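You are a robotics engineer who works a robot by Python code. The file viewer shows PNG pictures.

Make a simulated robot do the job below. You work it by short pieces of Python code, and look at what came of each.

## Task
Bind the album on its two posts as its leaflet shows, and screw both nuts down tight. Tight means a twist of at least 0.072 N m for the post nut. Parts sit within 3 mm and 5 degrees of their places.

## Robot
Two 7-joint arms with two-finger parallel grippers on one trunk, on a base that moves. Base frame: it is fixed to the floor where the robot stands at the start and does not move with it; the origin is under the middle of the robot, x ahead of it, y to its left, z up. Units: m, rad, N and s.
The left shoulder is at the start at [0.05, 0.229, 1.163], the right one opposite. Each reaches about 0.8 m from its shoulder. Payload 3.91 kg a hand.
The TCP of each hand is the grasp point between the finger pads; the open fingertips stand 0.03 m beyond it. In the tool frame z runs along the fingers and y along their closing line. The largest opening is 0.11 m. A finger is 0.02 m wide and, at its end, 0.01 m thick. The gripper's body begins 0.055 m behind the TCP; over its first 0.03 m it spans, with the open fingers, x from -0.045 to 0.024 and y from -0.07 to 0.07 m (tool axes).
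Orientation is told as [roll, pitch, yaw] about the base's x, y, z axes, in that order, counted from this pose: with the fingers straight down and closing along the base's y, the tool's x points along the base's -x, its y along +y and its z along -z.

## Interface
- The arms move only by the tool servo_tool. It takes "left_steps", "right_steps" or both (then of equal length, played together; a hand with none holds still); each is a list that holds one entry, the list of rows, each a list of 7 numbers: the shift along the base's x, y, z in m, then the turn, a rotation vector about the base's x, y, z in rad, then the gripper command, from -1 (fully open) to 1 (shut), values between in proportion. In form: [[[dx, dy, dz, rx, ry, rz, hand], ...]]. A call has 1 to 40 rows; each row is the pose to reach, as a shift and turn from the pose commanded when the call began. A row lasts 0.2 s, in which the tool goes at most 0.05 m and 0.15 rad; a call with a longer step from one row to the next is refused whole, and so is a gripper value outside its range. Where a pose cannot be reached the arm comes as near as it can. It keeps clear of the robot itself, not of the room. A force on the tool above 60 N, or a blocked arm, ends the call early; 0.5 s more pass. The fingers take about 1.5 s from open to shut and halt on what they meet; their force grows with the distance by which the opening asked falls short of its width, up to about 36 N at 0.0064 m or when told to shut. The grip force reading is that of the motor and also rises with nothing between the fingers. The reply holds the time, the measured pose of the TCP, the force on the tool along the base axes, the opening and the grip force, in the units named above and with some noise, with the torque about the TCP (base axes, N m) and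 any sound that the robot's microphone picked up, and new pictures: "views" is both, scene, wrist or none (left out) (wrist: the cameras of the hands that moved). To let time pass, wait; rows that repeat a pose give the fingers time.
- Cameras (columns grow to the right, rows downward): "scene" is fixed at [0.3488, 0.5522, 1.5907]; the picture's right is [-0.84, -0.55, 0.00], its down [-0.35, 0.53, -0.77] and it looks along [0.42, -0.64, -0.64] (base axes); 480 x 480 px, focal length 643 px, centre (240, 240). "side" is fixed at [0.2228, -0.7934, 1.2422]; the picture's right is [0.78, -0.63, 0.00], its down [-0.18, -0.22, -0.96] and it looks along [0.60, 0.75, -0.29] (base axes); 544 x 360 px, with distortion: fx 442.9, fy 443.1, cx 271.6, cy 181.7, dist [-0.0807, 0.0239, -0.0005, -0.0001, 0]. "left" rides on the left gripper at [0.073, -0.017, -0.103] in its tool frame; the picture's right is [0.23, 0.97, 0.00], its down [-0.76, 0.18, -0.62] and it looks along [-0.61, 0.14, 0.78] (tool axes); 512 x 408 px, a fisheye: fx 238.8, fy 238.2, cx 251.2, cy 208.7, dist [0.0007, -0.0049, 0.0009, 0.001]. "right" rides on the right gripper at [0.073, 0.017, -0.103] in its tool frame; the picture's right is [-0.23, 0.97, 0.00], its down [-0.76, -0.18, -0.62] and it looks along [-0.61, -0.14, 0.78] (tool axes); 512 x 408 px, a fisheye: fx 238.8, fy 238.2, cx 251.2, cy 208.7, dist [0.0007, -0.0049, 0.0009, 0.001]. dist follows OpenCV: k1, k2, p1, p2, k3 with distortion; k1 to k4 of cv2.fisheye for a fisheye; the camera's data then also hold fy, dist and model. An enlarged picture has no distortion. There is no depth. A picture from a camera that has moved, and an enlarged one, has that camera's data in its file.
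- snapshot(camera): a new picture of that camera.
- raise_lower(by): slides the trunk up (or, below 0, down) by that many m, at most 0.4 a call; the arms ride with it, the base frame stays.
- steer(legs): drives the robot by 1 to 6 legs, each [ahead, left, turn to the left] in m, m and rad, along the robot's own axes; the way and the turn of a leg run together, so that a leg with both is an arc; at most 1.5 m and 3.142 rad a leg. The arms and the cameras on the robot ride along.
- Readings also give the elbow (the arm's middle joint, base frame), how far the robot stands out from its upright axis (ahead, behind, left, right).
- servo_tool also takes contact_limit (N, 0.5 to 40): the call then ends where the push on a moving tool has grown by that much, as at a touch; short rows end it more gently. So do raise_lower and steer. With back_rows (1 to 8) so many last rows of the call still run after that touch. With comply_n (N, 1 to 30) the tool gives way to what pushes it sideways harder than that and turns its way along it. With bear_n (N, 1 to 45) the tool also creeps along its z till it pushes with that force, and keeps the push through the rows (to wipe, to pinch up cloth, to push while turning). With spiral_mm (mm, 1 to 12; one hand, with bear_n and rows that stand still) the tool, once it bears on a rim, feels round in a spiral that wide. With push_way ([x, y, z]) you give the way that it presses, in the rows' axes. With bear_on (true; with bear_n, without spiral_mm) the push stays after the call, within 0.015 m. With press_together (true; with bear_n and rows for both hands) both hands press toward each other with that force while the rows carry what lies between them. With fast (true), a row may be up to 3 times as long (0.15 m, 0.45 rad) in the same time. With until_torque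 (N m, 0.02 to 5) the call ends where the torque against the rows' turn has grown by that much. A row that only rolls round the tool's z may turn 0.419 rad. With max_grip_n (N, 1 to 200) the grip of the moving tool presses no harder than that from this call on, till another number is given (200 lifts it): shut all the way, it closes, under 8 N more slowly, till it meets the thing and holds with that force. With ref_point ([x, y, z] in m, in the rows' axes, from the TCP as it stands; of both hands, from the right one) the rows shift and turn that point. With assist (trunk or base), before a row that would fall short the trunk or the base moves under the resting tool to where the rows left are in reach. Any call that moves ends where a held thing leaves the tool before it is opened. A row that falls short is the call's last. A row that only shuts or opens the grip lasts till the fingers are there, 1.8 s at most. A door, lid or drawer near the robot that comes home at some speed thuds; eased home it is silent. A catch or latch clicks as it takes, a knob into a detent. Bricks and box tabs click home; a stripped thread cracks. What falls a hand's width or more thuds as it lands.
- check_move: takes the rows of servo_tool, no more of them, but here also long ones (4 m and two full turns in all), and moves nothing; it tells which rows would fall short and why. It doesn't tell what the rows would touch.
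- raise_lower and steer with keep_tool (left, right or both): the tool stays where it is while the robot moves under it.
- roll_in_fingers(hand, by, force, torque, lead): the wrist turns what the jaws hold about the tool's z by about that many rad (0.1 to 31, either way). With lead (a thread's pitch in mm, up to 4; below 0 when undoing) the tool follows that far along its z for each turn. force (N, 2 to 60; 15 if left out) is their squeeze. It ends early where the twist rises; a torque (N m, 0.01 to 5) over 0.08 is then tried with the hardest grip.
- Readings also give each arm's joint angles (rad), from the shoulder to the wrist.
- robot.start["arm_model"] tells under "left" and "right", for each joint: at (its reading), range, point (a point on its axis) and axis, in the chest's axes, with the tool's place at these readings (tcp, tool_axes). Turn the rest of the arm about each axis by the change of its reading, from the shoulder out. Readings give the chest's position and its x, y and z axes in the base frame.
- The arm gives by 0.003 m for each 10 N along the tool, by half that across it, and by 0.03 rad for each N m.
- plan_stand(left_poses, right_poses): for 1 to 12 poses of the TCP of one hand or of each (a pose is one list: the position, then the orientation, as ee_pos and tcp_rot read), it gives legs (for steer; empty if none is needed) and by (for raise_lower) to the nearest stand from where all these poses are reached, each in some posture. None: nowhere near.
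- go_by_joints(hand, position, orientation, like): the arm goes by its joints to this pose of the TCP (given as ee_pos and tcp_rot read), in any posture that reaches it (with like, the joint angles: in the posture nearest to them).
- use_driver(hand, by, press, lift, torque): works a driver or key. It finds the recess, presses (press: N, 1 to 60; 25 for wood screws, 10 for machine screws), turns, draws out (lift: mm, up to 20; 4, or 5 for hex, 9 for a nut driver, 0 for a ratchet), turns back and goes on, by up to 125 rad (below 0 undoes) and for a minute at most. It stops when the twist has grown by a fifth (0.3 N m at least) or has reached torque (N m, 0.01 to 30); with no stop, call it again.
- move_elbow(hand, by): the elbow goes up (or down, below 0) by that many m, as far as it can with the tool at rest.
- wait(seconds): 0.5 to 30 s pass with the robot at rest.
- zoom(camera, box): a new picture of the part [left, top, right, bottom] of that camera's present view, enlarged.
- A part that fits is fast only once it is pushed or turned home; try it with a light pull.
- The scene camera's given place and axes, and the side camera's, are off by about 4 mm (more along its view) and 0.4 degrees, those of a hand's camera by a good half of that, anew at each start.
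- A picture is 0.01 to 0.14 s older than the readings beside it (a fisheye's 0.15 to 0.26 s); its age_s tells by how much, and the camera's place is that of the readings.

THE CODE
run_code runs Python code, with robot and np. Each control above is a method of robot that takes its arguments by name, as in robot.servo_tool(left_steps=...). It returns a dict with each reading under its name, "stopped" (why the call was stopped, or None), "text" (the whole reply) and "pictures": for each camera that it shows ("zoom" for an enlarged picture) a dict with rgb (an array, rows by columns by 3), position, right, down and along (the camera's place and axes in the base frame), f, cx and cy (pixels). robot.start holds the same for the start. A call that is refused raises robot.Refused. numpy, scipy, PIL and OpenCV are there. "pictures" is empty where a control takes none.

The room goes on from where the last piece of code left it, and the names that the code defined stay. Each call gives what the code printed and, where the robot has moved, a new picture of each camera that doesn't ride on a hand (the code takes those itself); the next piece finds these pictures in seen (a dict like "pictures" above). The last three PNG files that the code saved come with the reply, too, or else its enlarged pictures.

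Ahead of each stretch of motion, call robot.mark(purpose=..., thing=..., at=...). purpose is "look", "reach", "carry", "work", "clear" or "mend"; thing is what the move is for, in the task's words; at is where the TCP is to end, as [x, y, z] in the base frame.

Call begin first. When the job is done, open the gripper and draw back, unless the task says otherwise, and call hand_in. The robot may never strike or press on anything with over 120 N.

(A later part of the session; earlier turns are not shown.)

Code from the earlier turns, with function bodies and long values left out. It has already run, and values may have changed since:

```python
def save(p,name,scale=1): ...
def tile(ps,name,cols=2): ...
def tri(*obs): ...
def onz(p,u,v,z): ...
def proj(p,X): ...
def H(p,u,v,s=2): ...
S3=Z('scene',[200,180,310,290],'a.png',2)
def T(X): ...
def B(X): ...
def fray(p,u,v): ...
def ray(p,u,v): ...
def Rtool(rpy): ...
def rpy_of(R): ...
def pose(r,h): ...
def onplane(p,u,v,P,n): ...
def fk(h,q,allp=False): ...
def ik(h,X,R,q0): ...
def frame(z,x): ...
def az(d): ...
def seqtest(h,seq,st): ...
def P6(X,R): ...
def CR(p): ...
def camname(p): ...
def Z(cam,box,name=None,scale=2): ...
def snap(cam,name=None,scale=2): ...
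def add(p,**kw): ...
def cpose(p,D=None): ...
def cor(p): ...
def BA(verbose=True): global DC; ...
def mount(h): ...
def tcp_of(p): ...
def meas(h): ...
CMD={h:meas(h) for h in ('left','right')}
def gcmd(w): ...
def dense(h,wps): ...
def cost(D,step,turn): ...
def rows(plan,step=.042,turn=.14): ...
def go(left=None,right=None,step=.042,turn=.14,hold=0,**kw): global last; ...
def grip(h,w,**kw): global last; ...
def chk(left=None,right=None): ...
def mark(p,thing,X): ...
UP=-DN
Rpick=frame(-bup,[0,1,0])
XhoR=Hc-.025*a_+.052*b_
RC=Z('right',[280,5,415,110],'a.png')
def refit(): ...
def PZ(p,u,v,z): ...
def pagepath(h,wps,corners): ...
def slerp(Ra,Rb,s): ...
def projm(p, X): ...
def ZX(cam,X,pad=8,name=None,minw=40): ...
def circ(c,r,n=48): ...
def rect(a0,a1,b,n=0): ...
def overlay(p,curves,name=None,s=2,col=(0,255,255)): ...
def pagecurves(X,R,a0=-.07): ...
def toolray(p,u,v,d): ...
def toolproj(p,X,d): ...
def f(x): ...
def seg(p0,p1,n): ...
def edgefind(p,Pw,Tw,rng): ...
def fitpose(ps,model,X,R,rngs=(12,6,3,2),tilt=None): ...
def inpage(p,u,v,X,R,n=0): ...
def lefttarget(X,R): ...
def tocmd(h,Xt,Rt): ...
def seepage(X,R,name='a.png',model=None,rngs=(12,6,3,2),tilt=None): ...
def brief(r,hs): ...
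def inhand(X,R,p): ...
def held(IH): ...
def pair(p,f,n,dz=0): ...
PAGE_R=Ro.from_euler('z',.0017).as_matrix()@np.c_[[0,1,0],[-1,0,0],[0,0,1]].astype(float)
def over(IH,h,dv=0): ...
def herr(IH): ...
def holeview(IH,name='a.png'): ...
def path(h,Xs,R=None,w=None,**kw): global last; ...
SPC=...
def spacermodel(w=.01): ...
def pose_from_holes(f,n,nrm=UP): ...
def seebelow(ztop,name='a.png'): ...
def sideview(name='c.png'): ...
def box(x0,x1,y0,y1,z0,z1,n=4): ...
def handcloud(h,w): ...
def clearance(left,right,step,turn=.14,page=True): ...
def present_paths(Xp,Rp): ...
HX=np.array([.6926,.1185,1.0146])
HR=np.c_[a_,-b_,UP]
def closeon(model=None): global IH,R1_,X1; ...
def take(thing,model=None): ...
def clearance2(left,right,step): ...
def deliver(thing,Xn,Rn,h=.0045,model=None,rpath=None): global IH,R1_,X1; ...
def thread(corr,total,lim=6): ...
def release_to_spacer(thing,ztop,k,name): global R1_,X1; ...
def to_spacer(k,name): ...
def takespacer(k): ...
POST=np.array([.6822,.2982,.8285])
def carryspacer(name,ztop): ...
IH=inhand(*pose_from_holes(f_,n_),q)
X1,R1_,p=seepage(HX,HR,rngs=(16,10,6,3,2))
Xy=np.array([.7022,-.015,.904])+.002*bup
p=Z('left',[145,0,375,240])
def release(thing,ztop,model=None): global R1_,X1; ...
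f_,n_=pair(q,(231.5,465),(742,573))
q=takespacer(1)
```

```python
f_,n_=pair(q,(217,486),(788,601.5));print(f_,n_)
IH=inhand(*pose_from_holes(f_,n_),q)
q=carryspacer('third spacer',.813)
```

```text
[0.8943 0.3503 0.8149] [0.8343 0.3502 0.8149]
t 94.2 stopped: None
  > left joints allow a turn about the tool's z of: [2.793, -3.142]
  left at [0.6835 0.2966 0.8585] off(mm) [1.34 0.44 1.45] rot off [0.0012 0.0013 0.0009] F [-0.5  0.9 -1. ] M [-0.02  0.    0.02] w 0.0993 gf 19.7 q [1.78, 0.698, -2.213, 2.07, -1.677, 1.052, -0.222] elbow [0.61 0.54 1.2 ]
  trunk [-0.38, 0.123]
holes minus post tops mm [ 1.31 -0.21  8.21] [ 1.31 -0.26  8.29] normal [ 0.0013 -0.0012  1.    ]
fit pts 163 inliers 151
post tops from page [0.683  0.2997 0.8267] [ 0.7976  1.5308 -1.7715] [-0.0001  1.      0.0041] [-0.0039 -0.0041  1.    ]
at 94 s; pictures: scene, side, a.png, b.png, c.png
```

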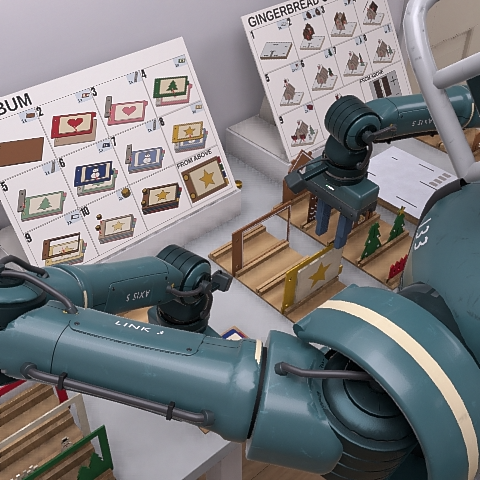

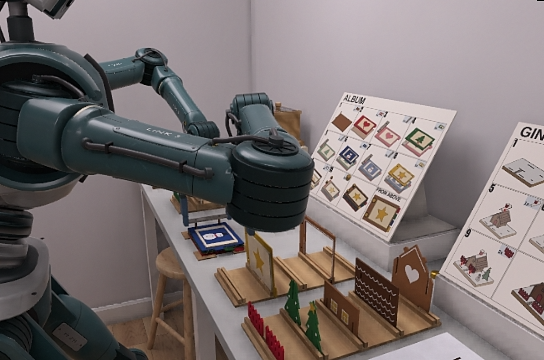

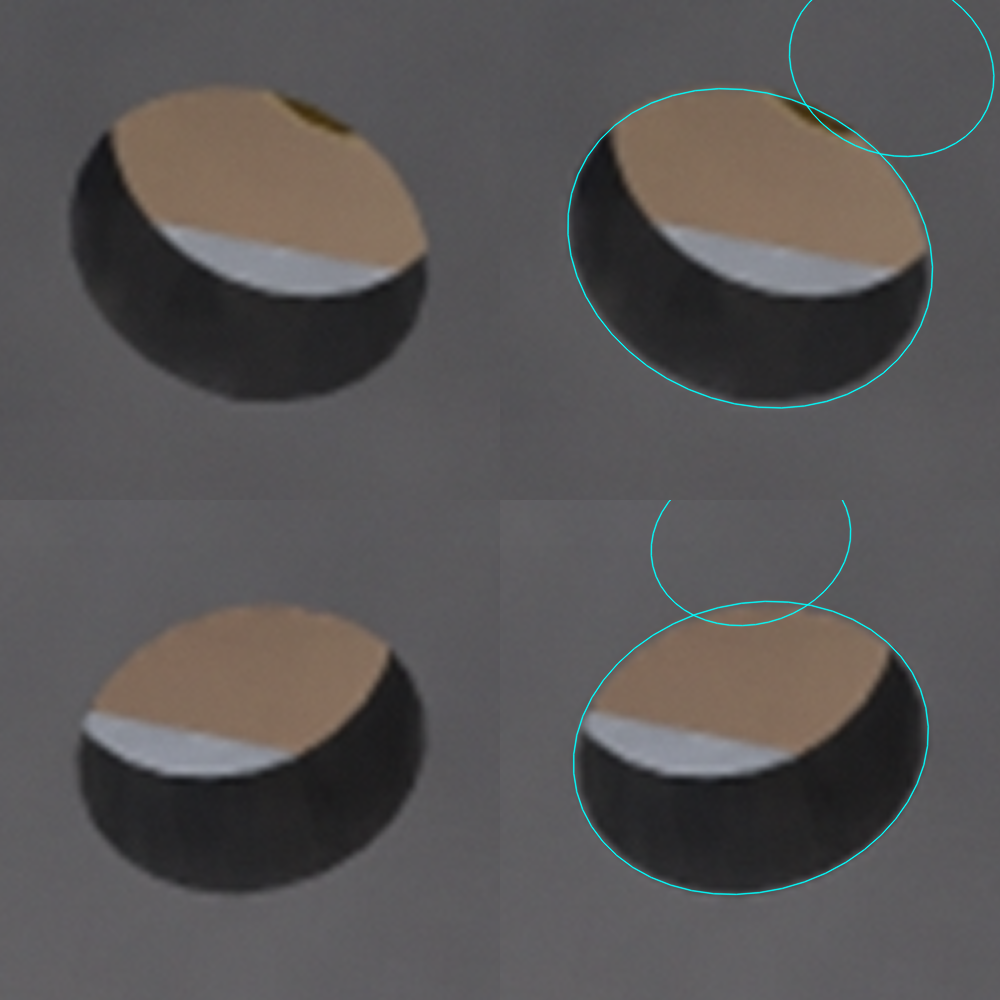

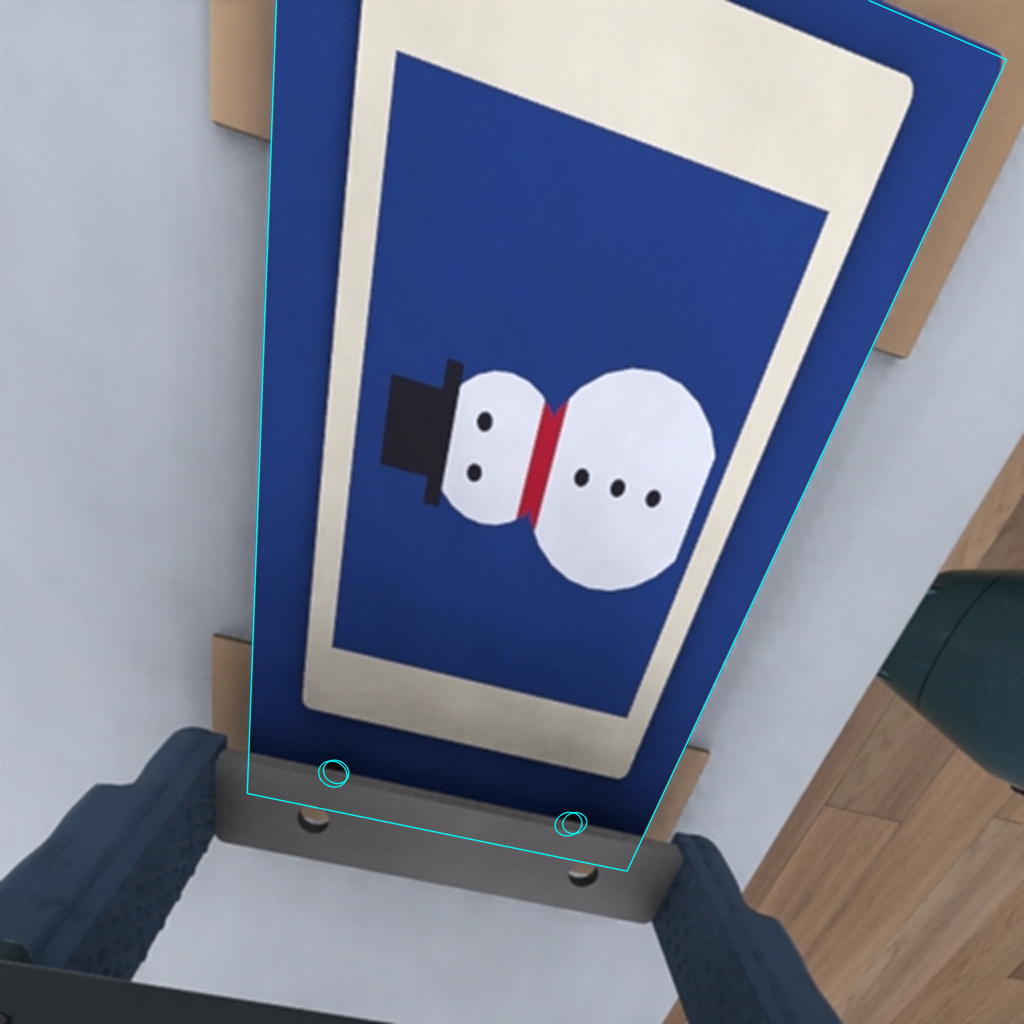

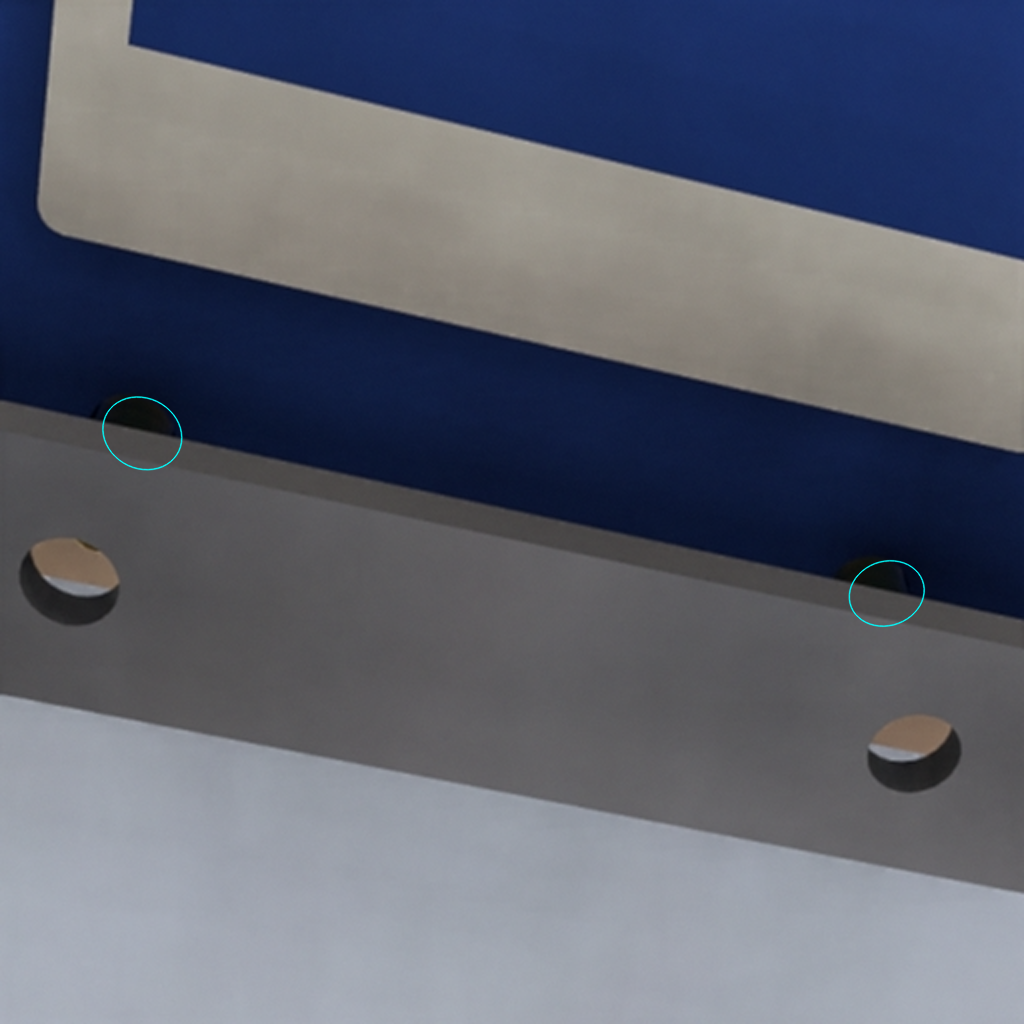

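```python
thread([-.0005,.001],.0145)
herr(IH);q=Z('left',[150,110,345,245],'b.png');snap('right','a.png')
```

```text
t 97.1 stopped: stopped in row 11 (left hand): the force on the tool changed by as much as was asked; the commanded pose now lies on the row's line, as far along as the tool got
  > left joints allow a turn about the tool's z of: [2.793, -3.316]
  > stopped in row 11 (left hand): the force on the tool changed by as much as was asked; the commanded pose now lies on the row's line, as far along as the tool got
  left at [0.6817 0.296  0.8466] off(mm) [-0.05 -1.1   4.09] rot off [0.0015 0.0026 0.0015] F [ 0.6 -1.   0.6] M [0.02 0.01 0.01] w 0.0993 gf 20.0 q [1.724, 0.71, -2.183, 2.059, -1.719, 1.066, -0.218] elbow [0.6  0.54 1.19]
  trunk [-0.379, 0.124]
holes minus post tops mm [-0.61 -0.72 -3.68] [-0.61 -0.82 -3.53] normal [ 0.0026 -0.0015  1.    ]
at 97 s; pictures: scene, side, b.png, a.png
```

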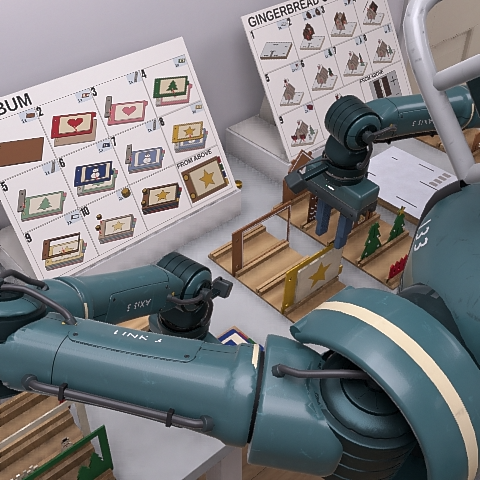

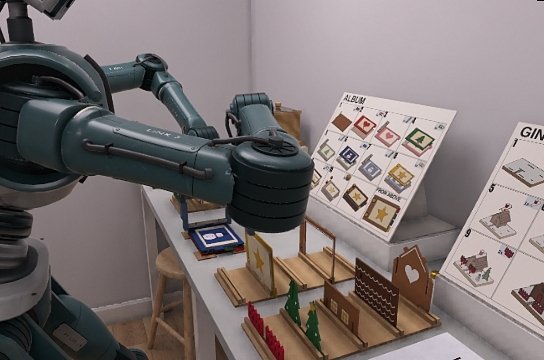

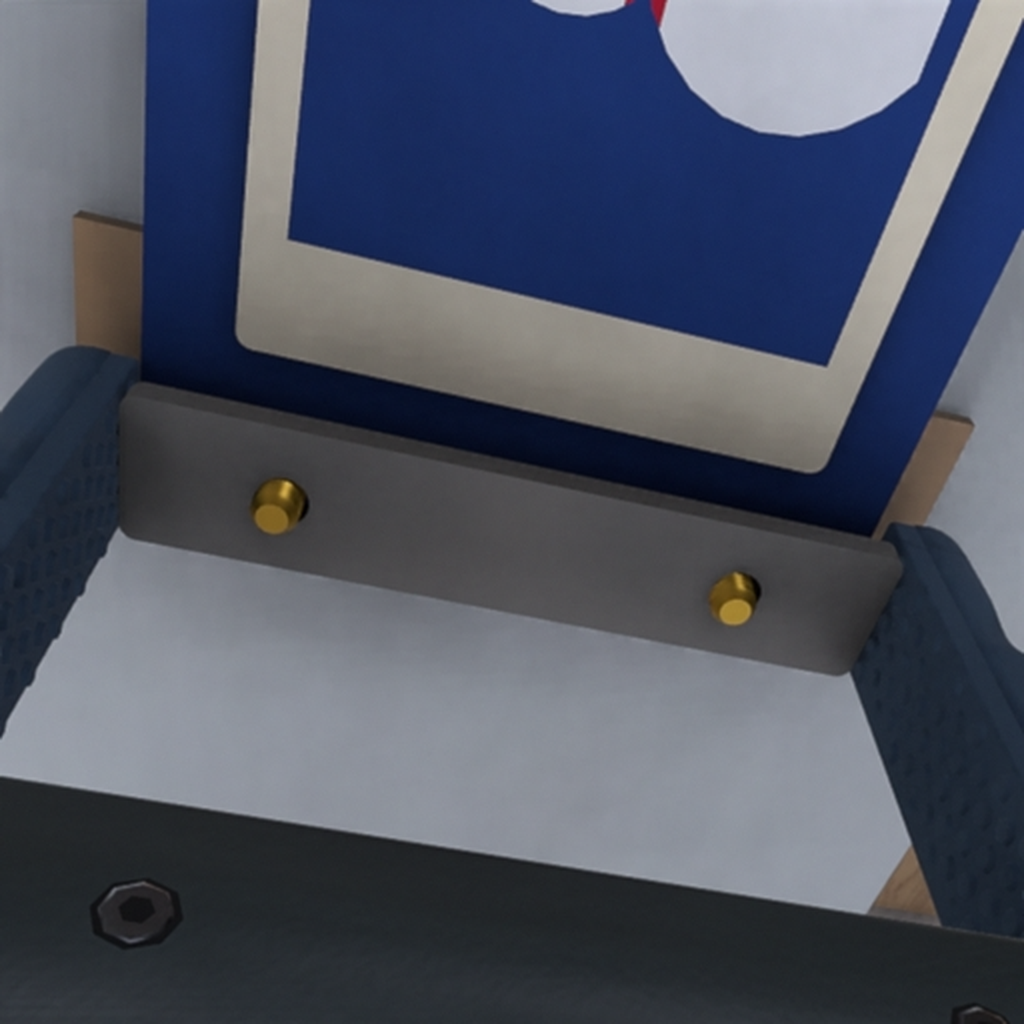

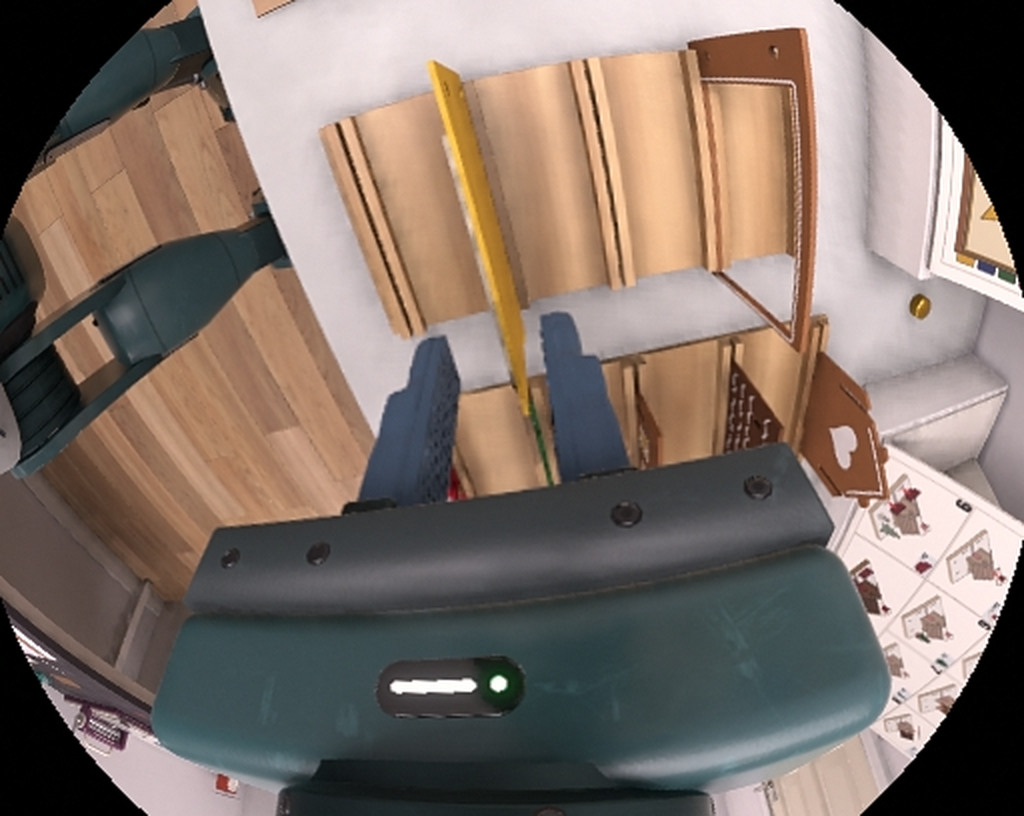

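```python
mark('clear','third spacer',CMD['left'][0]+.03*UP)
grip('left',.11)
mark('reach','yellow star page',Xy)
go(right=[(Xy,Rpick,.03)],step=.015)
grip('right',0,max_grip_n=25)
q=Z('left',[150,110,345,245],'b.png');sideview()
l_,r_=present_paths(Xy,Rpick);print(clearance(l_,r_,.03))
```

```text
t 97.6 stopped: None
  > left joints allow a turn about the tool's z of: [2.793, -3.316]
  left at [0.6816 0.296  0.8465] off(mm) [-0.02  0.01 -0.09] rot off [0.0001 0.0002 0.0001] F [ 0.5 -0.2 -0.6] M [ 0.03 -0.02  0.07] w 0.11 gf 0.2 q [1.724, 0.71, -2.183, 2.059, -1.719, 1.066, -0.218] elbow [0.6  0.54 1.19]
  trunk [-0.379, 0.124]
t 99.1 stopped: None
  > right joints allow a turn about the tool's z of: [3.491, -2.793]
  right at [ 0.7027 -0.0135  0.9067] off(mm) [0.65 1.53 0.74] rot off [ 0.0032 -0.007  -0.0037] F [-0.6 -0.2 -0.1] M [-0.01  0.03  0.01] w 0.0298 gf 0.0 q [1.25, 0.754, -1.417, 2.077, -1.871, 1.602, -0.267] elbow [ 0.59 -0.3   1.08]
  trunk [-0.379, 0.124]
t 100.7 stopped: None
  > right joints allow a turn about the tool's z of: [3.491, -2.793]
  right at [ 0.7014 -0.0144  0.906 ] off(mm) [-0.73  0.58  0.04] rot off [0.0034 0.0036 0.002 ] F [0.1 1.3 0.6] M [-0.01  0.14  0.04] w 0.0047 gf 22.5 q [1.25, 0.754, -1.415, 2.072, -1.861, 1.604, -0.276] elbow [ 0.59 -0.3   1.08]
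  trunk [-0.379, 0.124]
[0.102 0.103 0.104 0.105 0.104 0.097 0.094 0.097 0.104 0.111 0.094 0.076
 0.059 0.045 0.031 0.022 0.017 0.015 0.014 0.014]
at 101 s; pictures: scene, side, b.png, c.png
```

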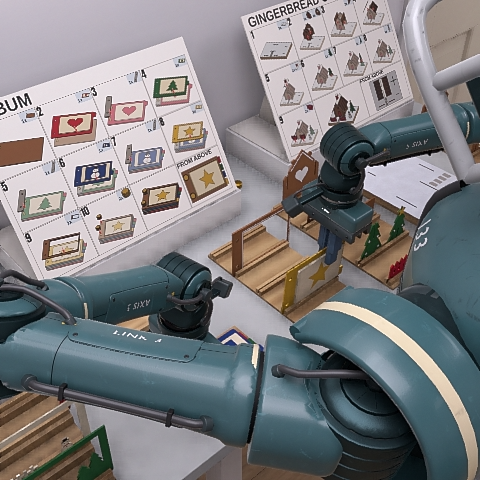

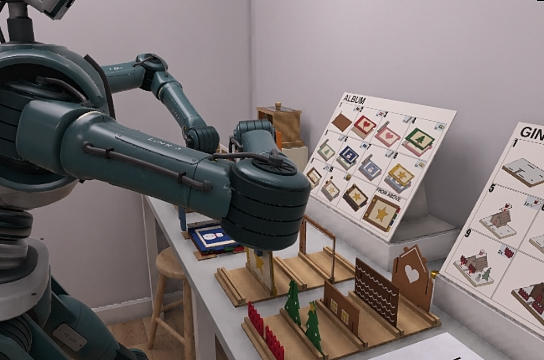

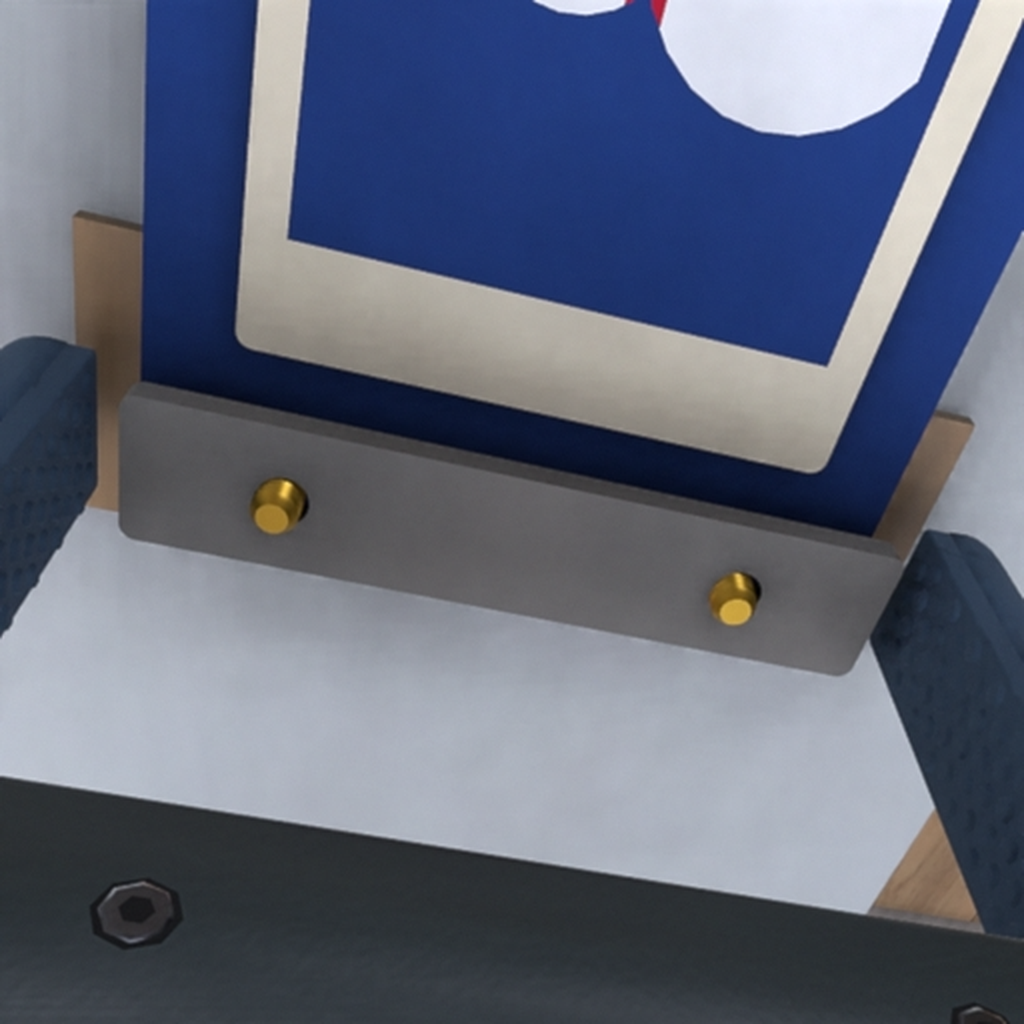

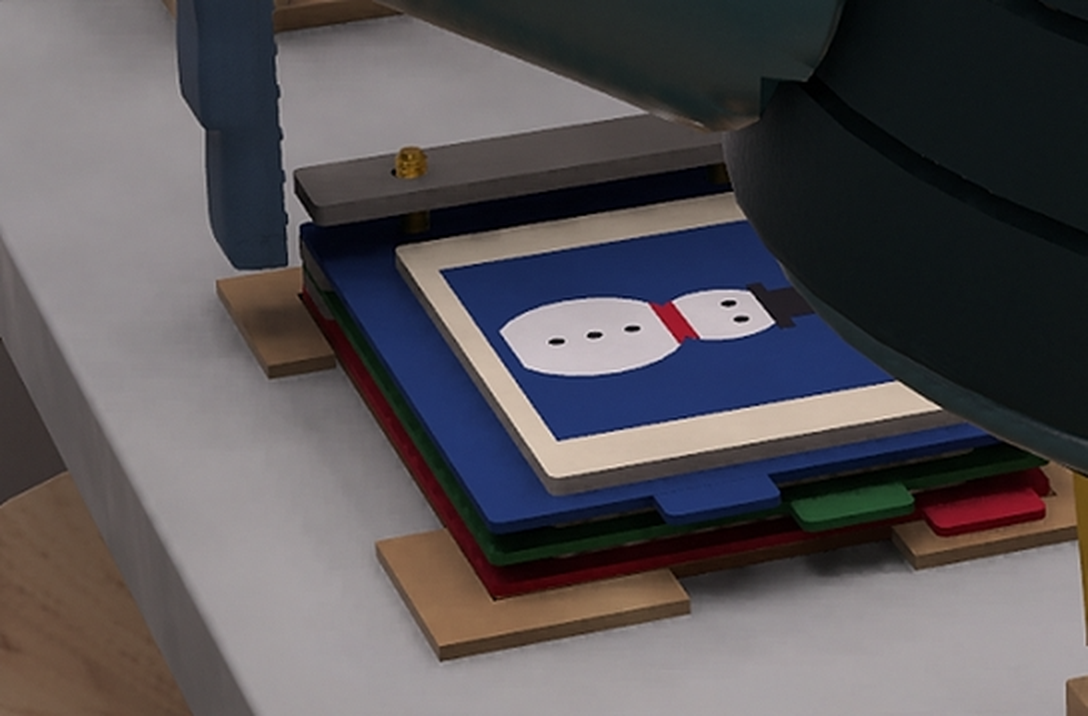

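```python
X0=CMD['left'][0]
mark('mend','third spacer',X0+[.0065,0,.0015])
path('left',[X0+[d,0,.0015] for d in (.001,.0025,.0035,.0041,.0047,.0053,.0059,.0065)],contact_limit=3)
q=Z('left',[150,110,345,245],'b.png');sideview()
```

```text
t 102.5 stopped: None
  > left joints allow a turn about the tool's z of: [2.793, -3.316]
  left at [0.6869 0.2973 0.8479] off(mm) [-1.25  1.23 -0.22] rot off [-0.0018  0.0004  0.0003] F [-0.5  0.6 -0.6] M [ 0.01  0.03 -0.02] w 0.11 gf 0.1 q [1.724, 0.707, -2.175, 2.039, -1.702, 1.07, -0.241] elbow [0.61 0.55 1.18]
  trunk [-0.379, 0.124]
at 103 s; pictures: scene, side, b.png, c.png
```

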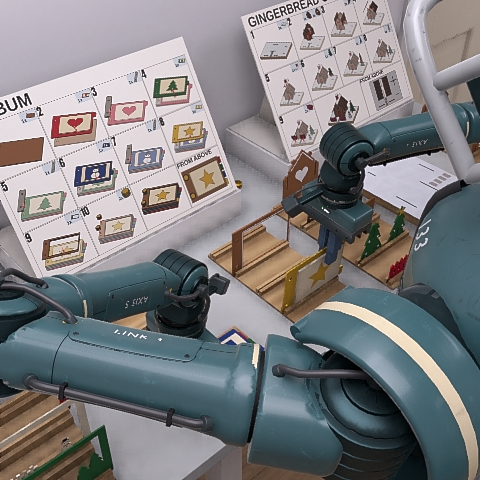

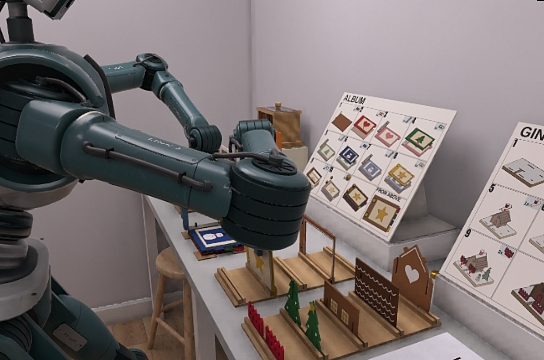

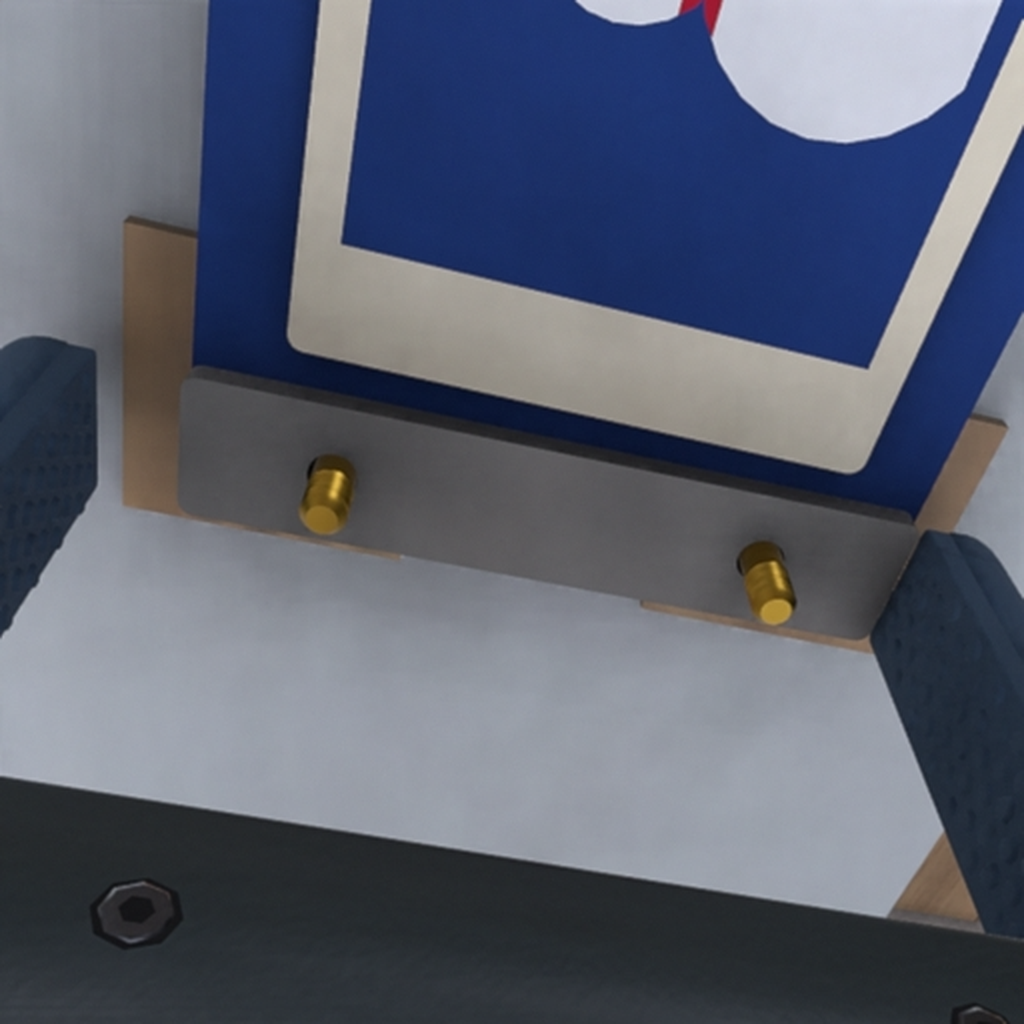

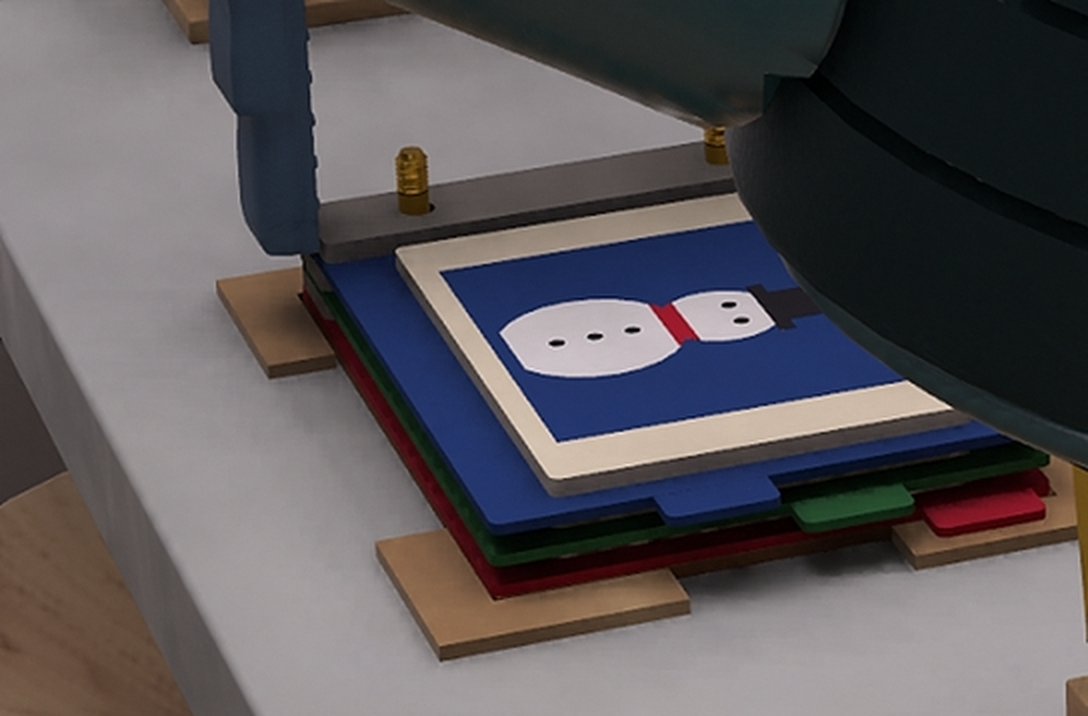

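```python
l_,r_=present_paths(Xy,Rpick)
mark('carry','yellow star page',XhoR)
go(left=l_,right=r_,step=.03)
X1,R1_,p=seepage(HX,HR,rngs=(16,10,6,3,2))
ZX('scene',[POST+[.06,.02,.0],POST+[-.06,.02,-.03],POST+[-.06,-.05,-.03],POST+[.06,-.05,0]],name='b.png',pad=3)
```

```text
t 107.0 stopped: None
  > left joints allow a turn about the tool's z of: [1.571, -5.061]
  > right joints allow a turn about the tool's z of: [3.84, -3.491]
  left at [0.7223 0.1289 1.0657] off(mm) [ 0.11  1.72 -0.34] rot off [-0.0042  0.006   0.003 ] F [ 0.1 -0.1 -0.6] M [-0.01  0.02  0.02] w 0.11 gf 0.1 q [1.99, 0.257, -1.754, 1.669, -1.166, 1.468, -1.527] elbow [0.64 0.42 1.28]
  right at [0.6794 0.0645 1.022 ] off(mm) [0.09 1.22 2.  ] rot off [-0.0089 -0.0032 -0.0017] F [-0.3 -1.2  0.4] M [0.02 0.04 0.  ] w 0.0047 gf 22.1 q [0.789, 0.897, -1.023, 1.883, -0.503, 0.988, 0.052] elbow [ 0.52 -0.33  1.02]
  trunk [-0.379, 0.124]
fit pts 123 inliers 114
page [0.6923 0.1199 1.0167] TCP in page mm [31.4244 -0.1818 48.9579] rot [0.0199 0.0084 0.0011]
at 107 s; pictures: scene, side, a.png, b.png
```

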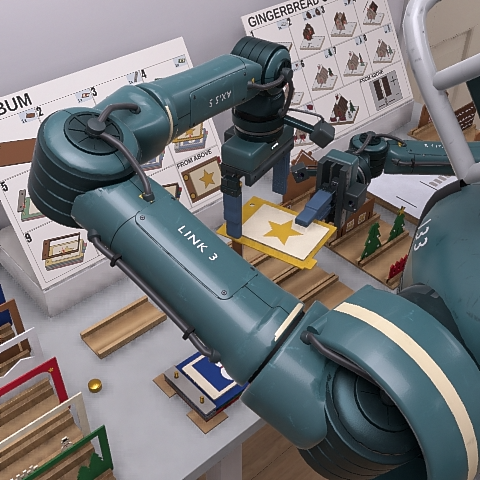

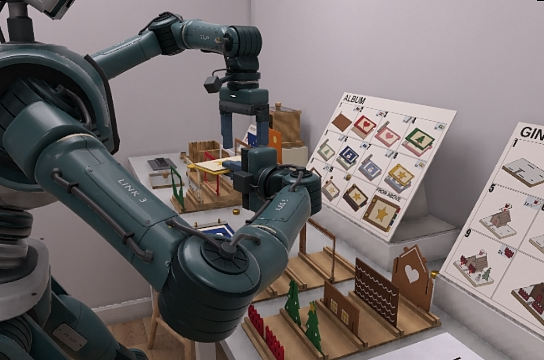

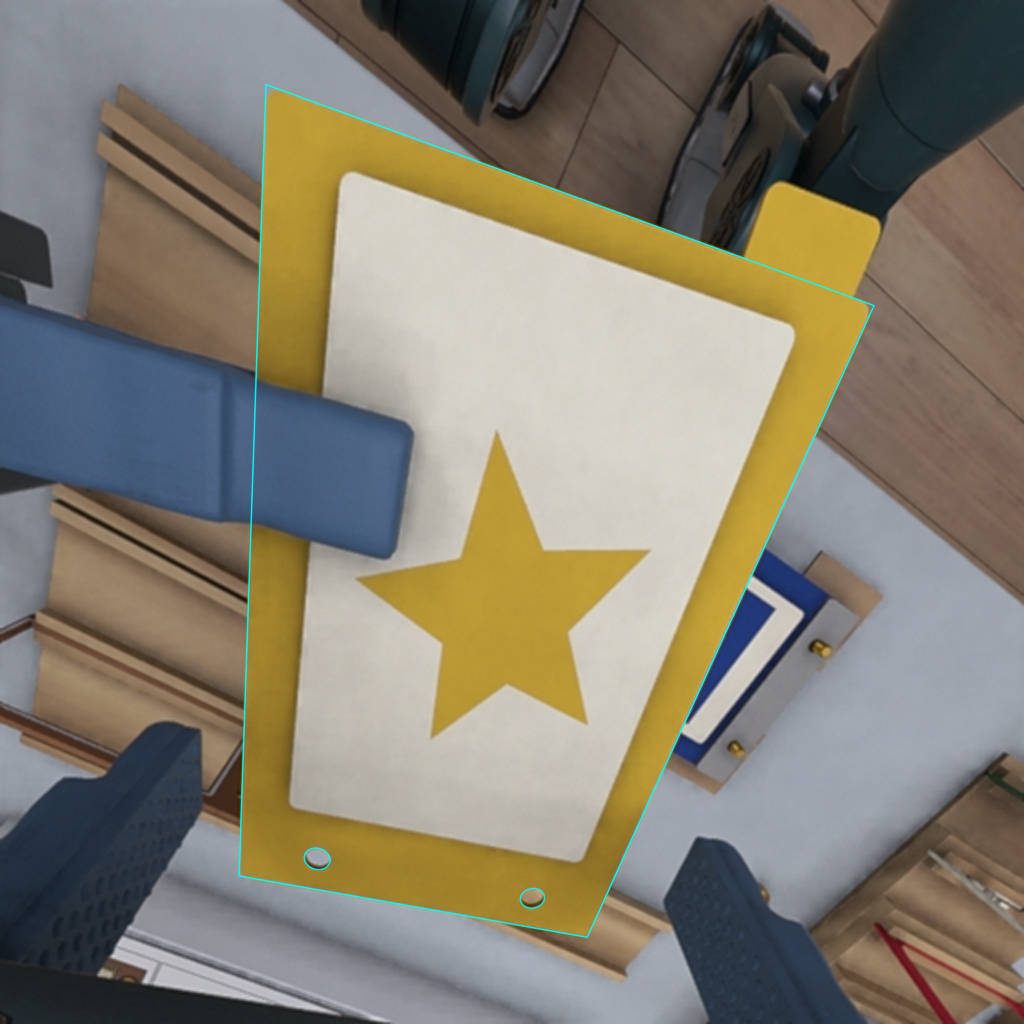

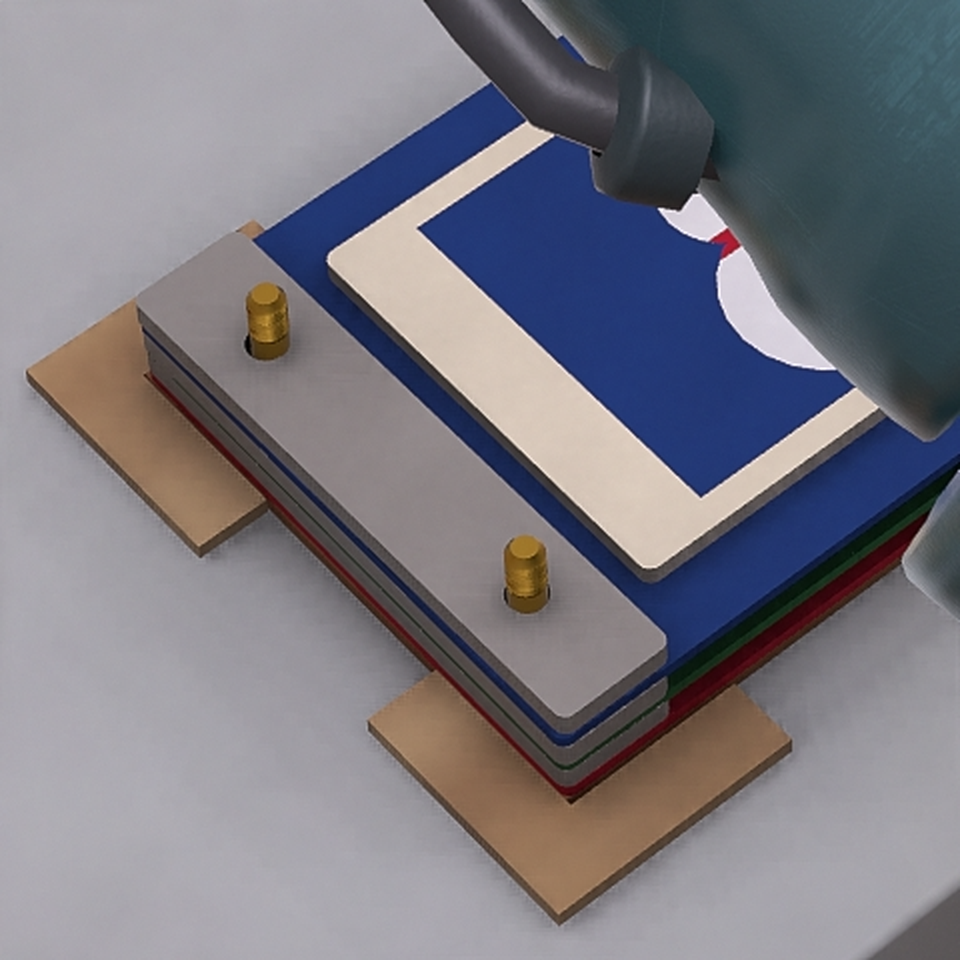

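```python
h1=T(tri((cor(S3),325/2,529/2),(cor(RC),203/2,515/2))[0]);h2=T(tri((cor(S3),327/2,757/2),(cor(RC),96/2,567/2))[0])
g1=T(tri((cor(S3),133/2,391/2),(cor(RC),656/2,384/2))[0]);g2=T(tri((cor(S3),129/2,607/2),(cor(RC),440/2,466/2))[0])
lc=np.arctan2(h2[0]-h1[0],h1[2]-h2[2]);print(h1,h2,np.degrees(lc),np.degrees(np.arctan2(g2[0]-g1[0],g1[2]-g2[2])))
bc=np.array([-np.sin(lc),0,np.cos(lc)]);Rc=frame(-bc,[0,1,0]);Xc=np.array([.8328,-.015,.904])+.002*bc
GN=.0232
if take('yellow star page'):
    deliver('yellow star page',Xc,Rc)
```

```text
[0.8328 0.0703 0.8851] [0.8328 0.0704 0.8252] -0.01783743358790156 3.136583326530432
t 108.2 stopped: None
  > left joints allow a turn about the tool's z of: [1.571, -5.061]
  left at [0.7209 0.1275 1.0407] off(mm) [-0.05  1.01  0.44] rot off [-0.0029  0.0016  0.0011] F [-0.3  1.3 -0.4] M [-0.01 -0.    0.01] w 0.11 gf 0.0 q [1.953, 0.269, -1.78, 1.719, -1.229, 1.4, -1.494] elbow [0.64 0.42 1.27]
  trunk [-0.379, 0.124]
fit pts 117 inliers 108
page [0.6922 0.12   1.0155] TCP in page mm [29.6531 -0.7584 25.2536] rot [-0.0053 -0.007  -0.002 ]
t 108.9 stopped: None
  > left joints allow a turn about the tool's z of: [1.571, -5.061]
  left at [0.7209 0.1287 1.0378] off(mm) [ 0.14  1.5  -0.41] rot off [-0.0031  0.0003  0.0025] F [ 0.5 -0.6 -0.1] M [ 0.01 -0.02  0.  ] w 0.1071 gf 0.1 q [1.95, 0.269, -1.782, 1.721, -1.232, 1.396, -1.494] elbow [0.64 0.42 1.27]
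  trunk [-0.379, 0.124]
fit pts 124 inliers 116
page [0.6923 0.1212 1.0167] TCP in page mm [29.5359 -0.7949 21.0898] rot [ 0.0003 -0.0078 -0.0029]
t 109.7 stopped: None
  > left joints allow a turn about the tool's z of: [1.571, -5.061]
  left at [0.7212 0.129  1.0373] off(mm) [ 0.38  1.86 -0.9 ] rot off [0.0003 0.002  0.0025] F [ 0.   0.6 -0.7] M [0.05 0.07 0.03] w 0.0993 gf 20.9 q [1.95, 0.267, -1.784, 1.719, -1.23, 1.4, -1.494] elbow [0.64 0.42 1.27]
  trunk [-0.379, 0.124]
fit pts 124 inliers 112
page [0.6927 0.1211 1.0163] TCP in page mm [29.4851 -0.2952 20.9761] rot [ 0.0022 -0.008  -0.0026]
t 110.5 stopped: None
  > right joints allow a turn about the tool's z of: [3.84, -3.491]
  right at [0.6798 0.0623 1.0227] off(mm) [ 0.5  -1.02  2.71] rot off [-0.0074 -0.0013  0.0002] F [ 0.3 -0.6 -0.2] M [-0.01 -0.    0.01] w 0.0239 gf 0.0 q [0.787, 0.897, -1.021, 1.881, -0.501, 0.99, 0.052] elbow [ 0.51 -0.33  1.02]
  trunk [-0.379, 0.124]
t 111.3 stopped: None
  > right joints allow a turn about the tool's z of: [3.84, -3.491]
  right at [0.6883 0.0252 1.0227] off(mm) [-1.4   0.55  2.72] rot off [-0.0051 -0.001  -0.0005] F [-0.3  0.4 -0.3] M [0. 0. 0.] w 0.0297 gf 0.0 q [0.768, 0.963, -0.977, 1.827, -0.447, 1.1, 0.014] elbow [ 0.51 -0.35  1.03]
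  trunk [-0.379, 0.124]
[0.02  0.031 0.041 0.051 0.06  0.07  0.08  0.09  0.103 0.116 0.133 0.146
 0.142 0.139 0.137]
t 115.1 stopped: None
  > left joints allow a turn about the tool's z of: [2.793, -3.142]
  > right joints allow a turn about the tool's z of: [3.665, -2.269]
  left at [0.6823 0.2682 0.8549] off(mm) [-0.27  1.04  0.97] rot off [-0.001  -0.0001 -0.0007] F [-0.5  0.2  0.6] M [ 0.02 -0.03  0.01] w 0.0992 gf 20.4 q [1.754, 0.607, -2.18, 2.042, -1.667, 1.061, -0.161] elbow [0.62 0.52 1.19]
  right at [ 0.831  -0.0139  0.9536] off(mm) [-1.85  1.11  2.57] rot off [ 0.0025 -0.0033 -0.0011] F [-0.5 -0.5  0.4] M [-0.06 -0.03 -0.02] w 0.0297 gf 0.1 q [1.417, 0.536, -1.386, 1.477, -1.714, 1.66, -0.644] elbow [ 0.63 -0.24  1.12]
  trunk [-0.379, 0.124]
fit pts 133 inliers 128
page [0.682  0.2387 0.834 ] TCP in page mm [29.5488 -0.3685 20.9698] rot [ 0.0046 -0.0065 -0.0023]
holes minus post tops mm [-0.26  0.46  5.57] [-0.26  0.52  5.41] normal [-0.0026 -0.0004  1.    ]
at 115 s; pictures: scene, side, b.png, a.png
```

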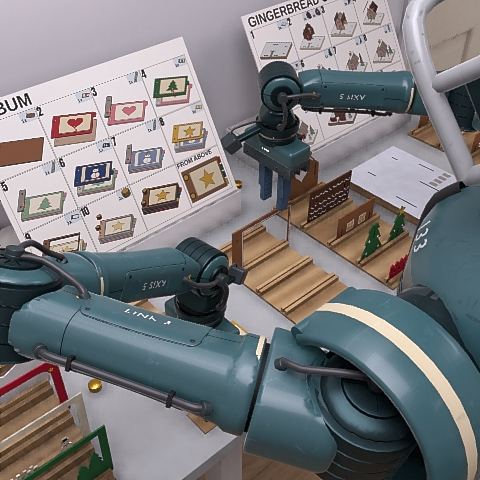

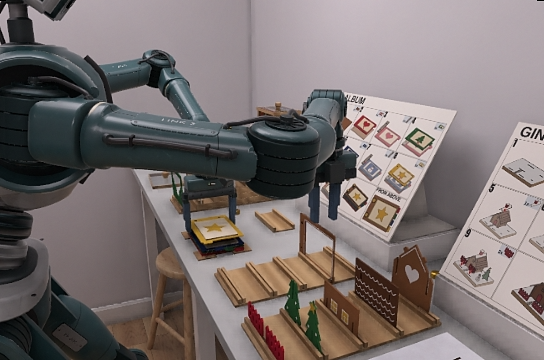

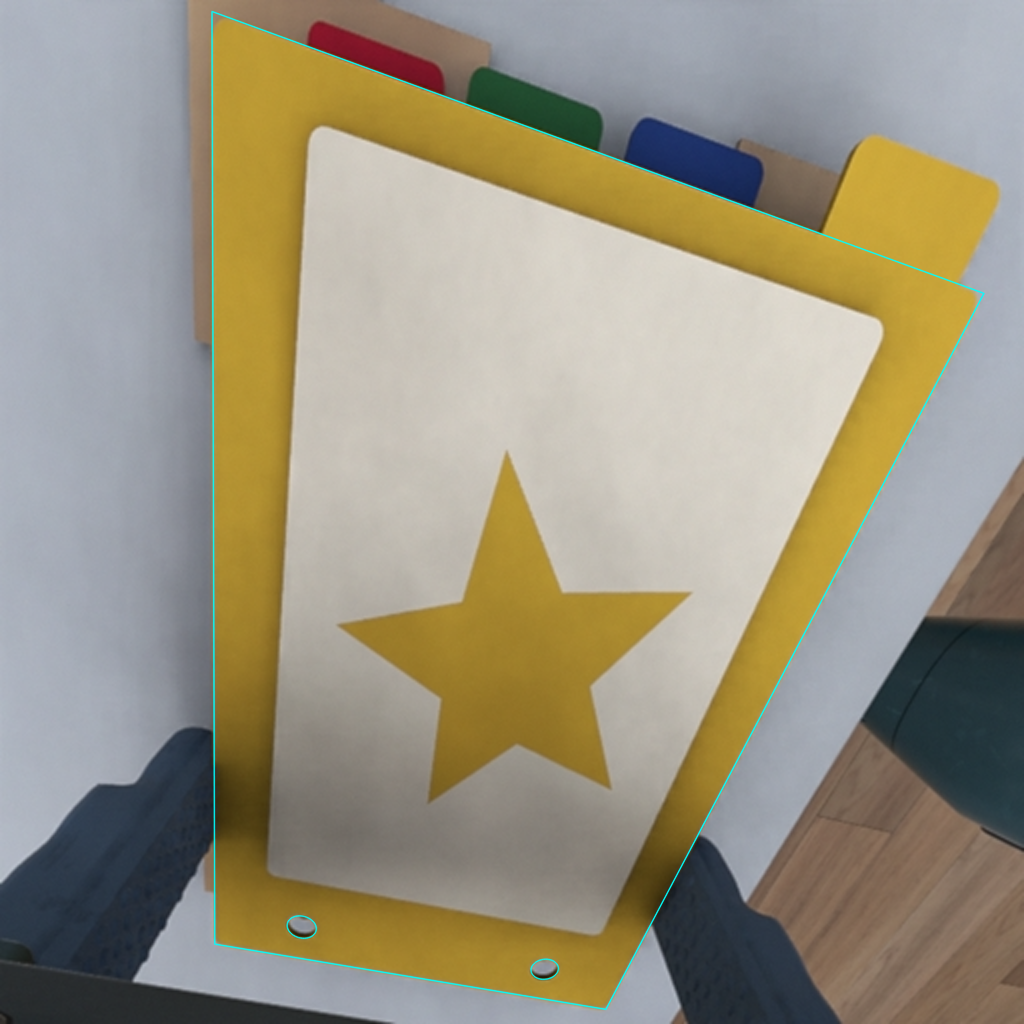

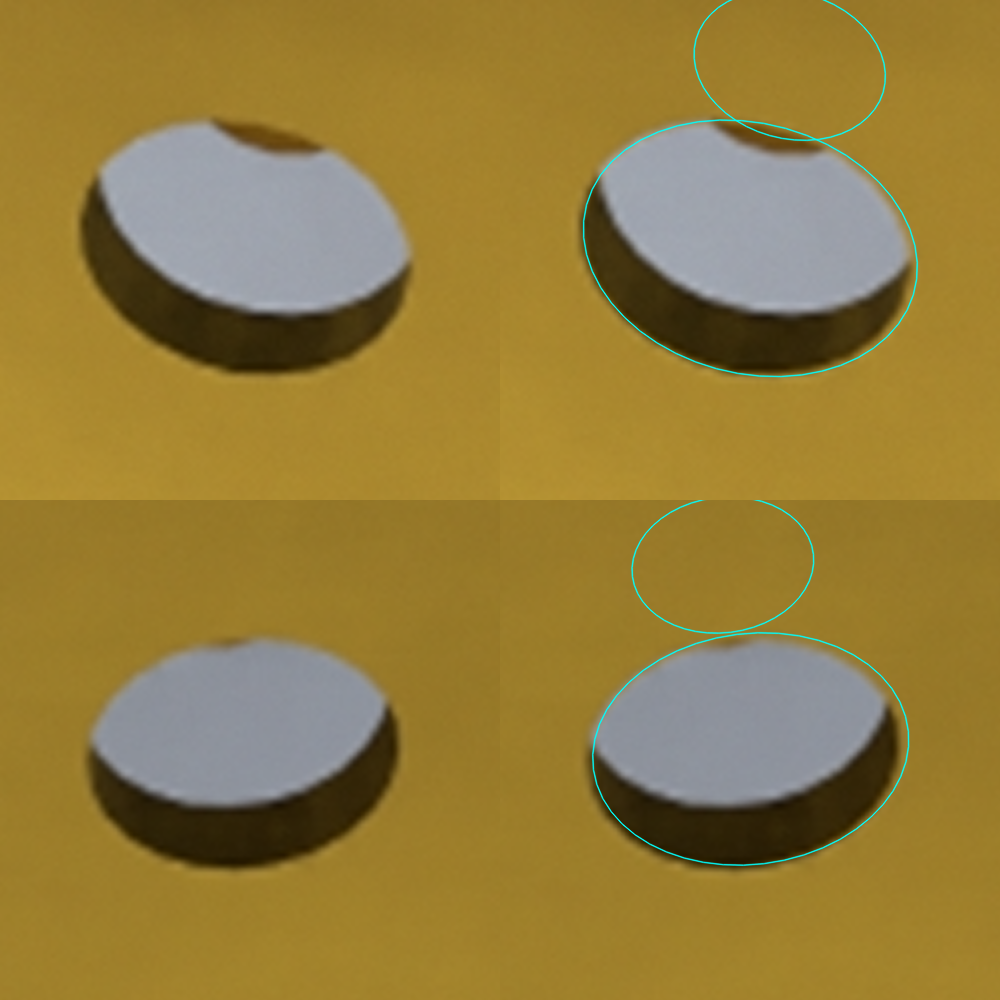

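```python
thread([.0002,-.0002],.0128,lim=5)
herr(IH);hv=holeview(IH);q=Z('left',[150,110,345,245],'b.png');sideview()
```

```text
t 117.6 stopped: stopped in row 10 (left hand): the force on the tool changed by as much as was asked; the commanded pose now lies on the row's line, as far along as the tool got
  > left joints allow a turn about the tool's z of: [2.793, -3.142]
  > stopped in row 10 (left hand): the force on the tool changed by as much as was asked; the commanded pose now lies on the row's line, as far along as the tool got
  left at [0.6829 0.2679 0.8447] off(mm) [0.15 0.94 3.49] rot off [-0.0015  0.0032 -0.0001] F [-0.   0.1  1.4] M [0.01 0.03 0.04] w 0.0992 gf 20.6 q [1.733, 0.6, -2.183, 2.025, -1.677, 1.052, -0.164] elbow [0.62 0.52 1.19]
  trunk [-0.377, 0.126]
holes minus post tops mm [ 0.28  0.16 -4.82] [ 0.28  0.19 -4.78] normal [0.0007 0.     1.    ]
at 118 s; pictures: scene, side, a.png, b.png, c.png
```

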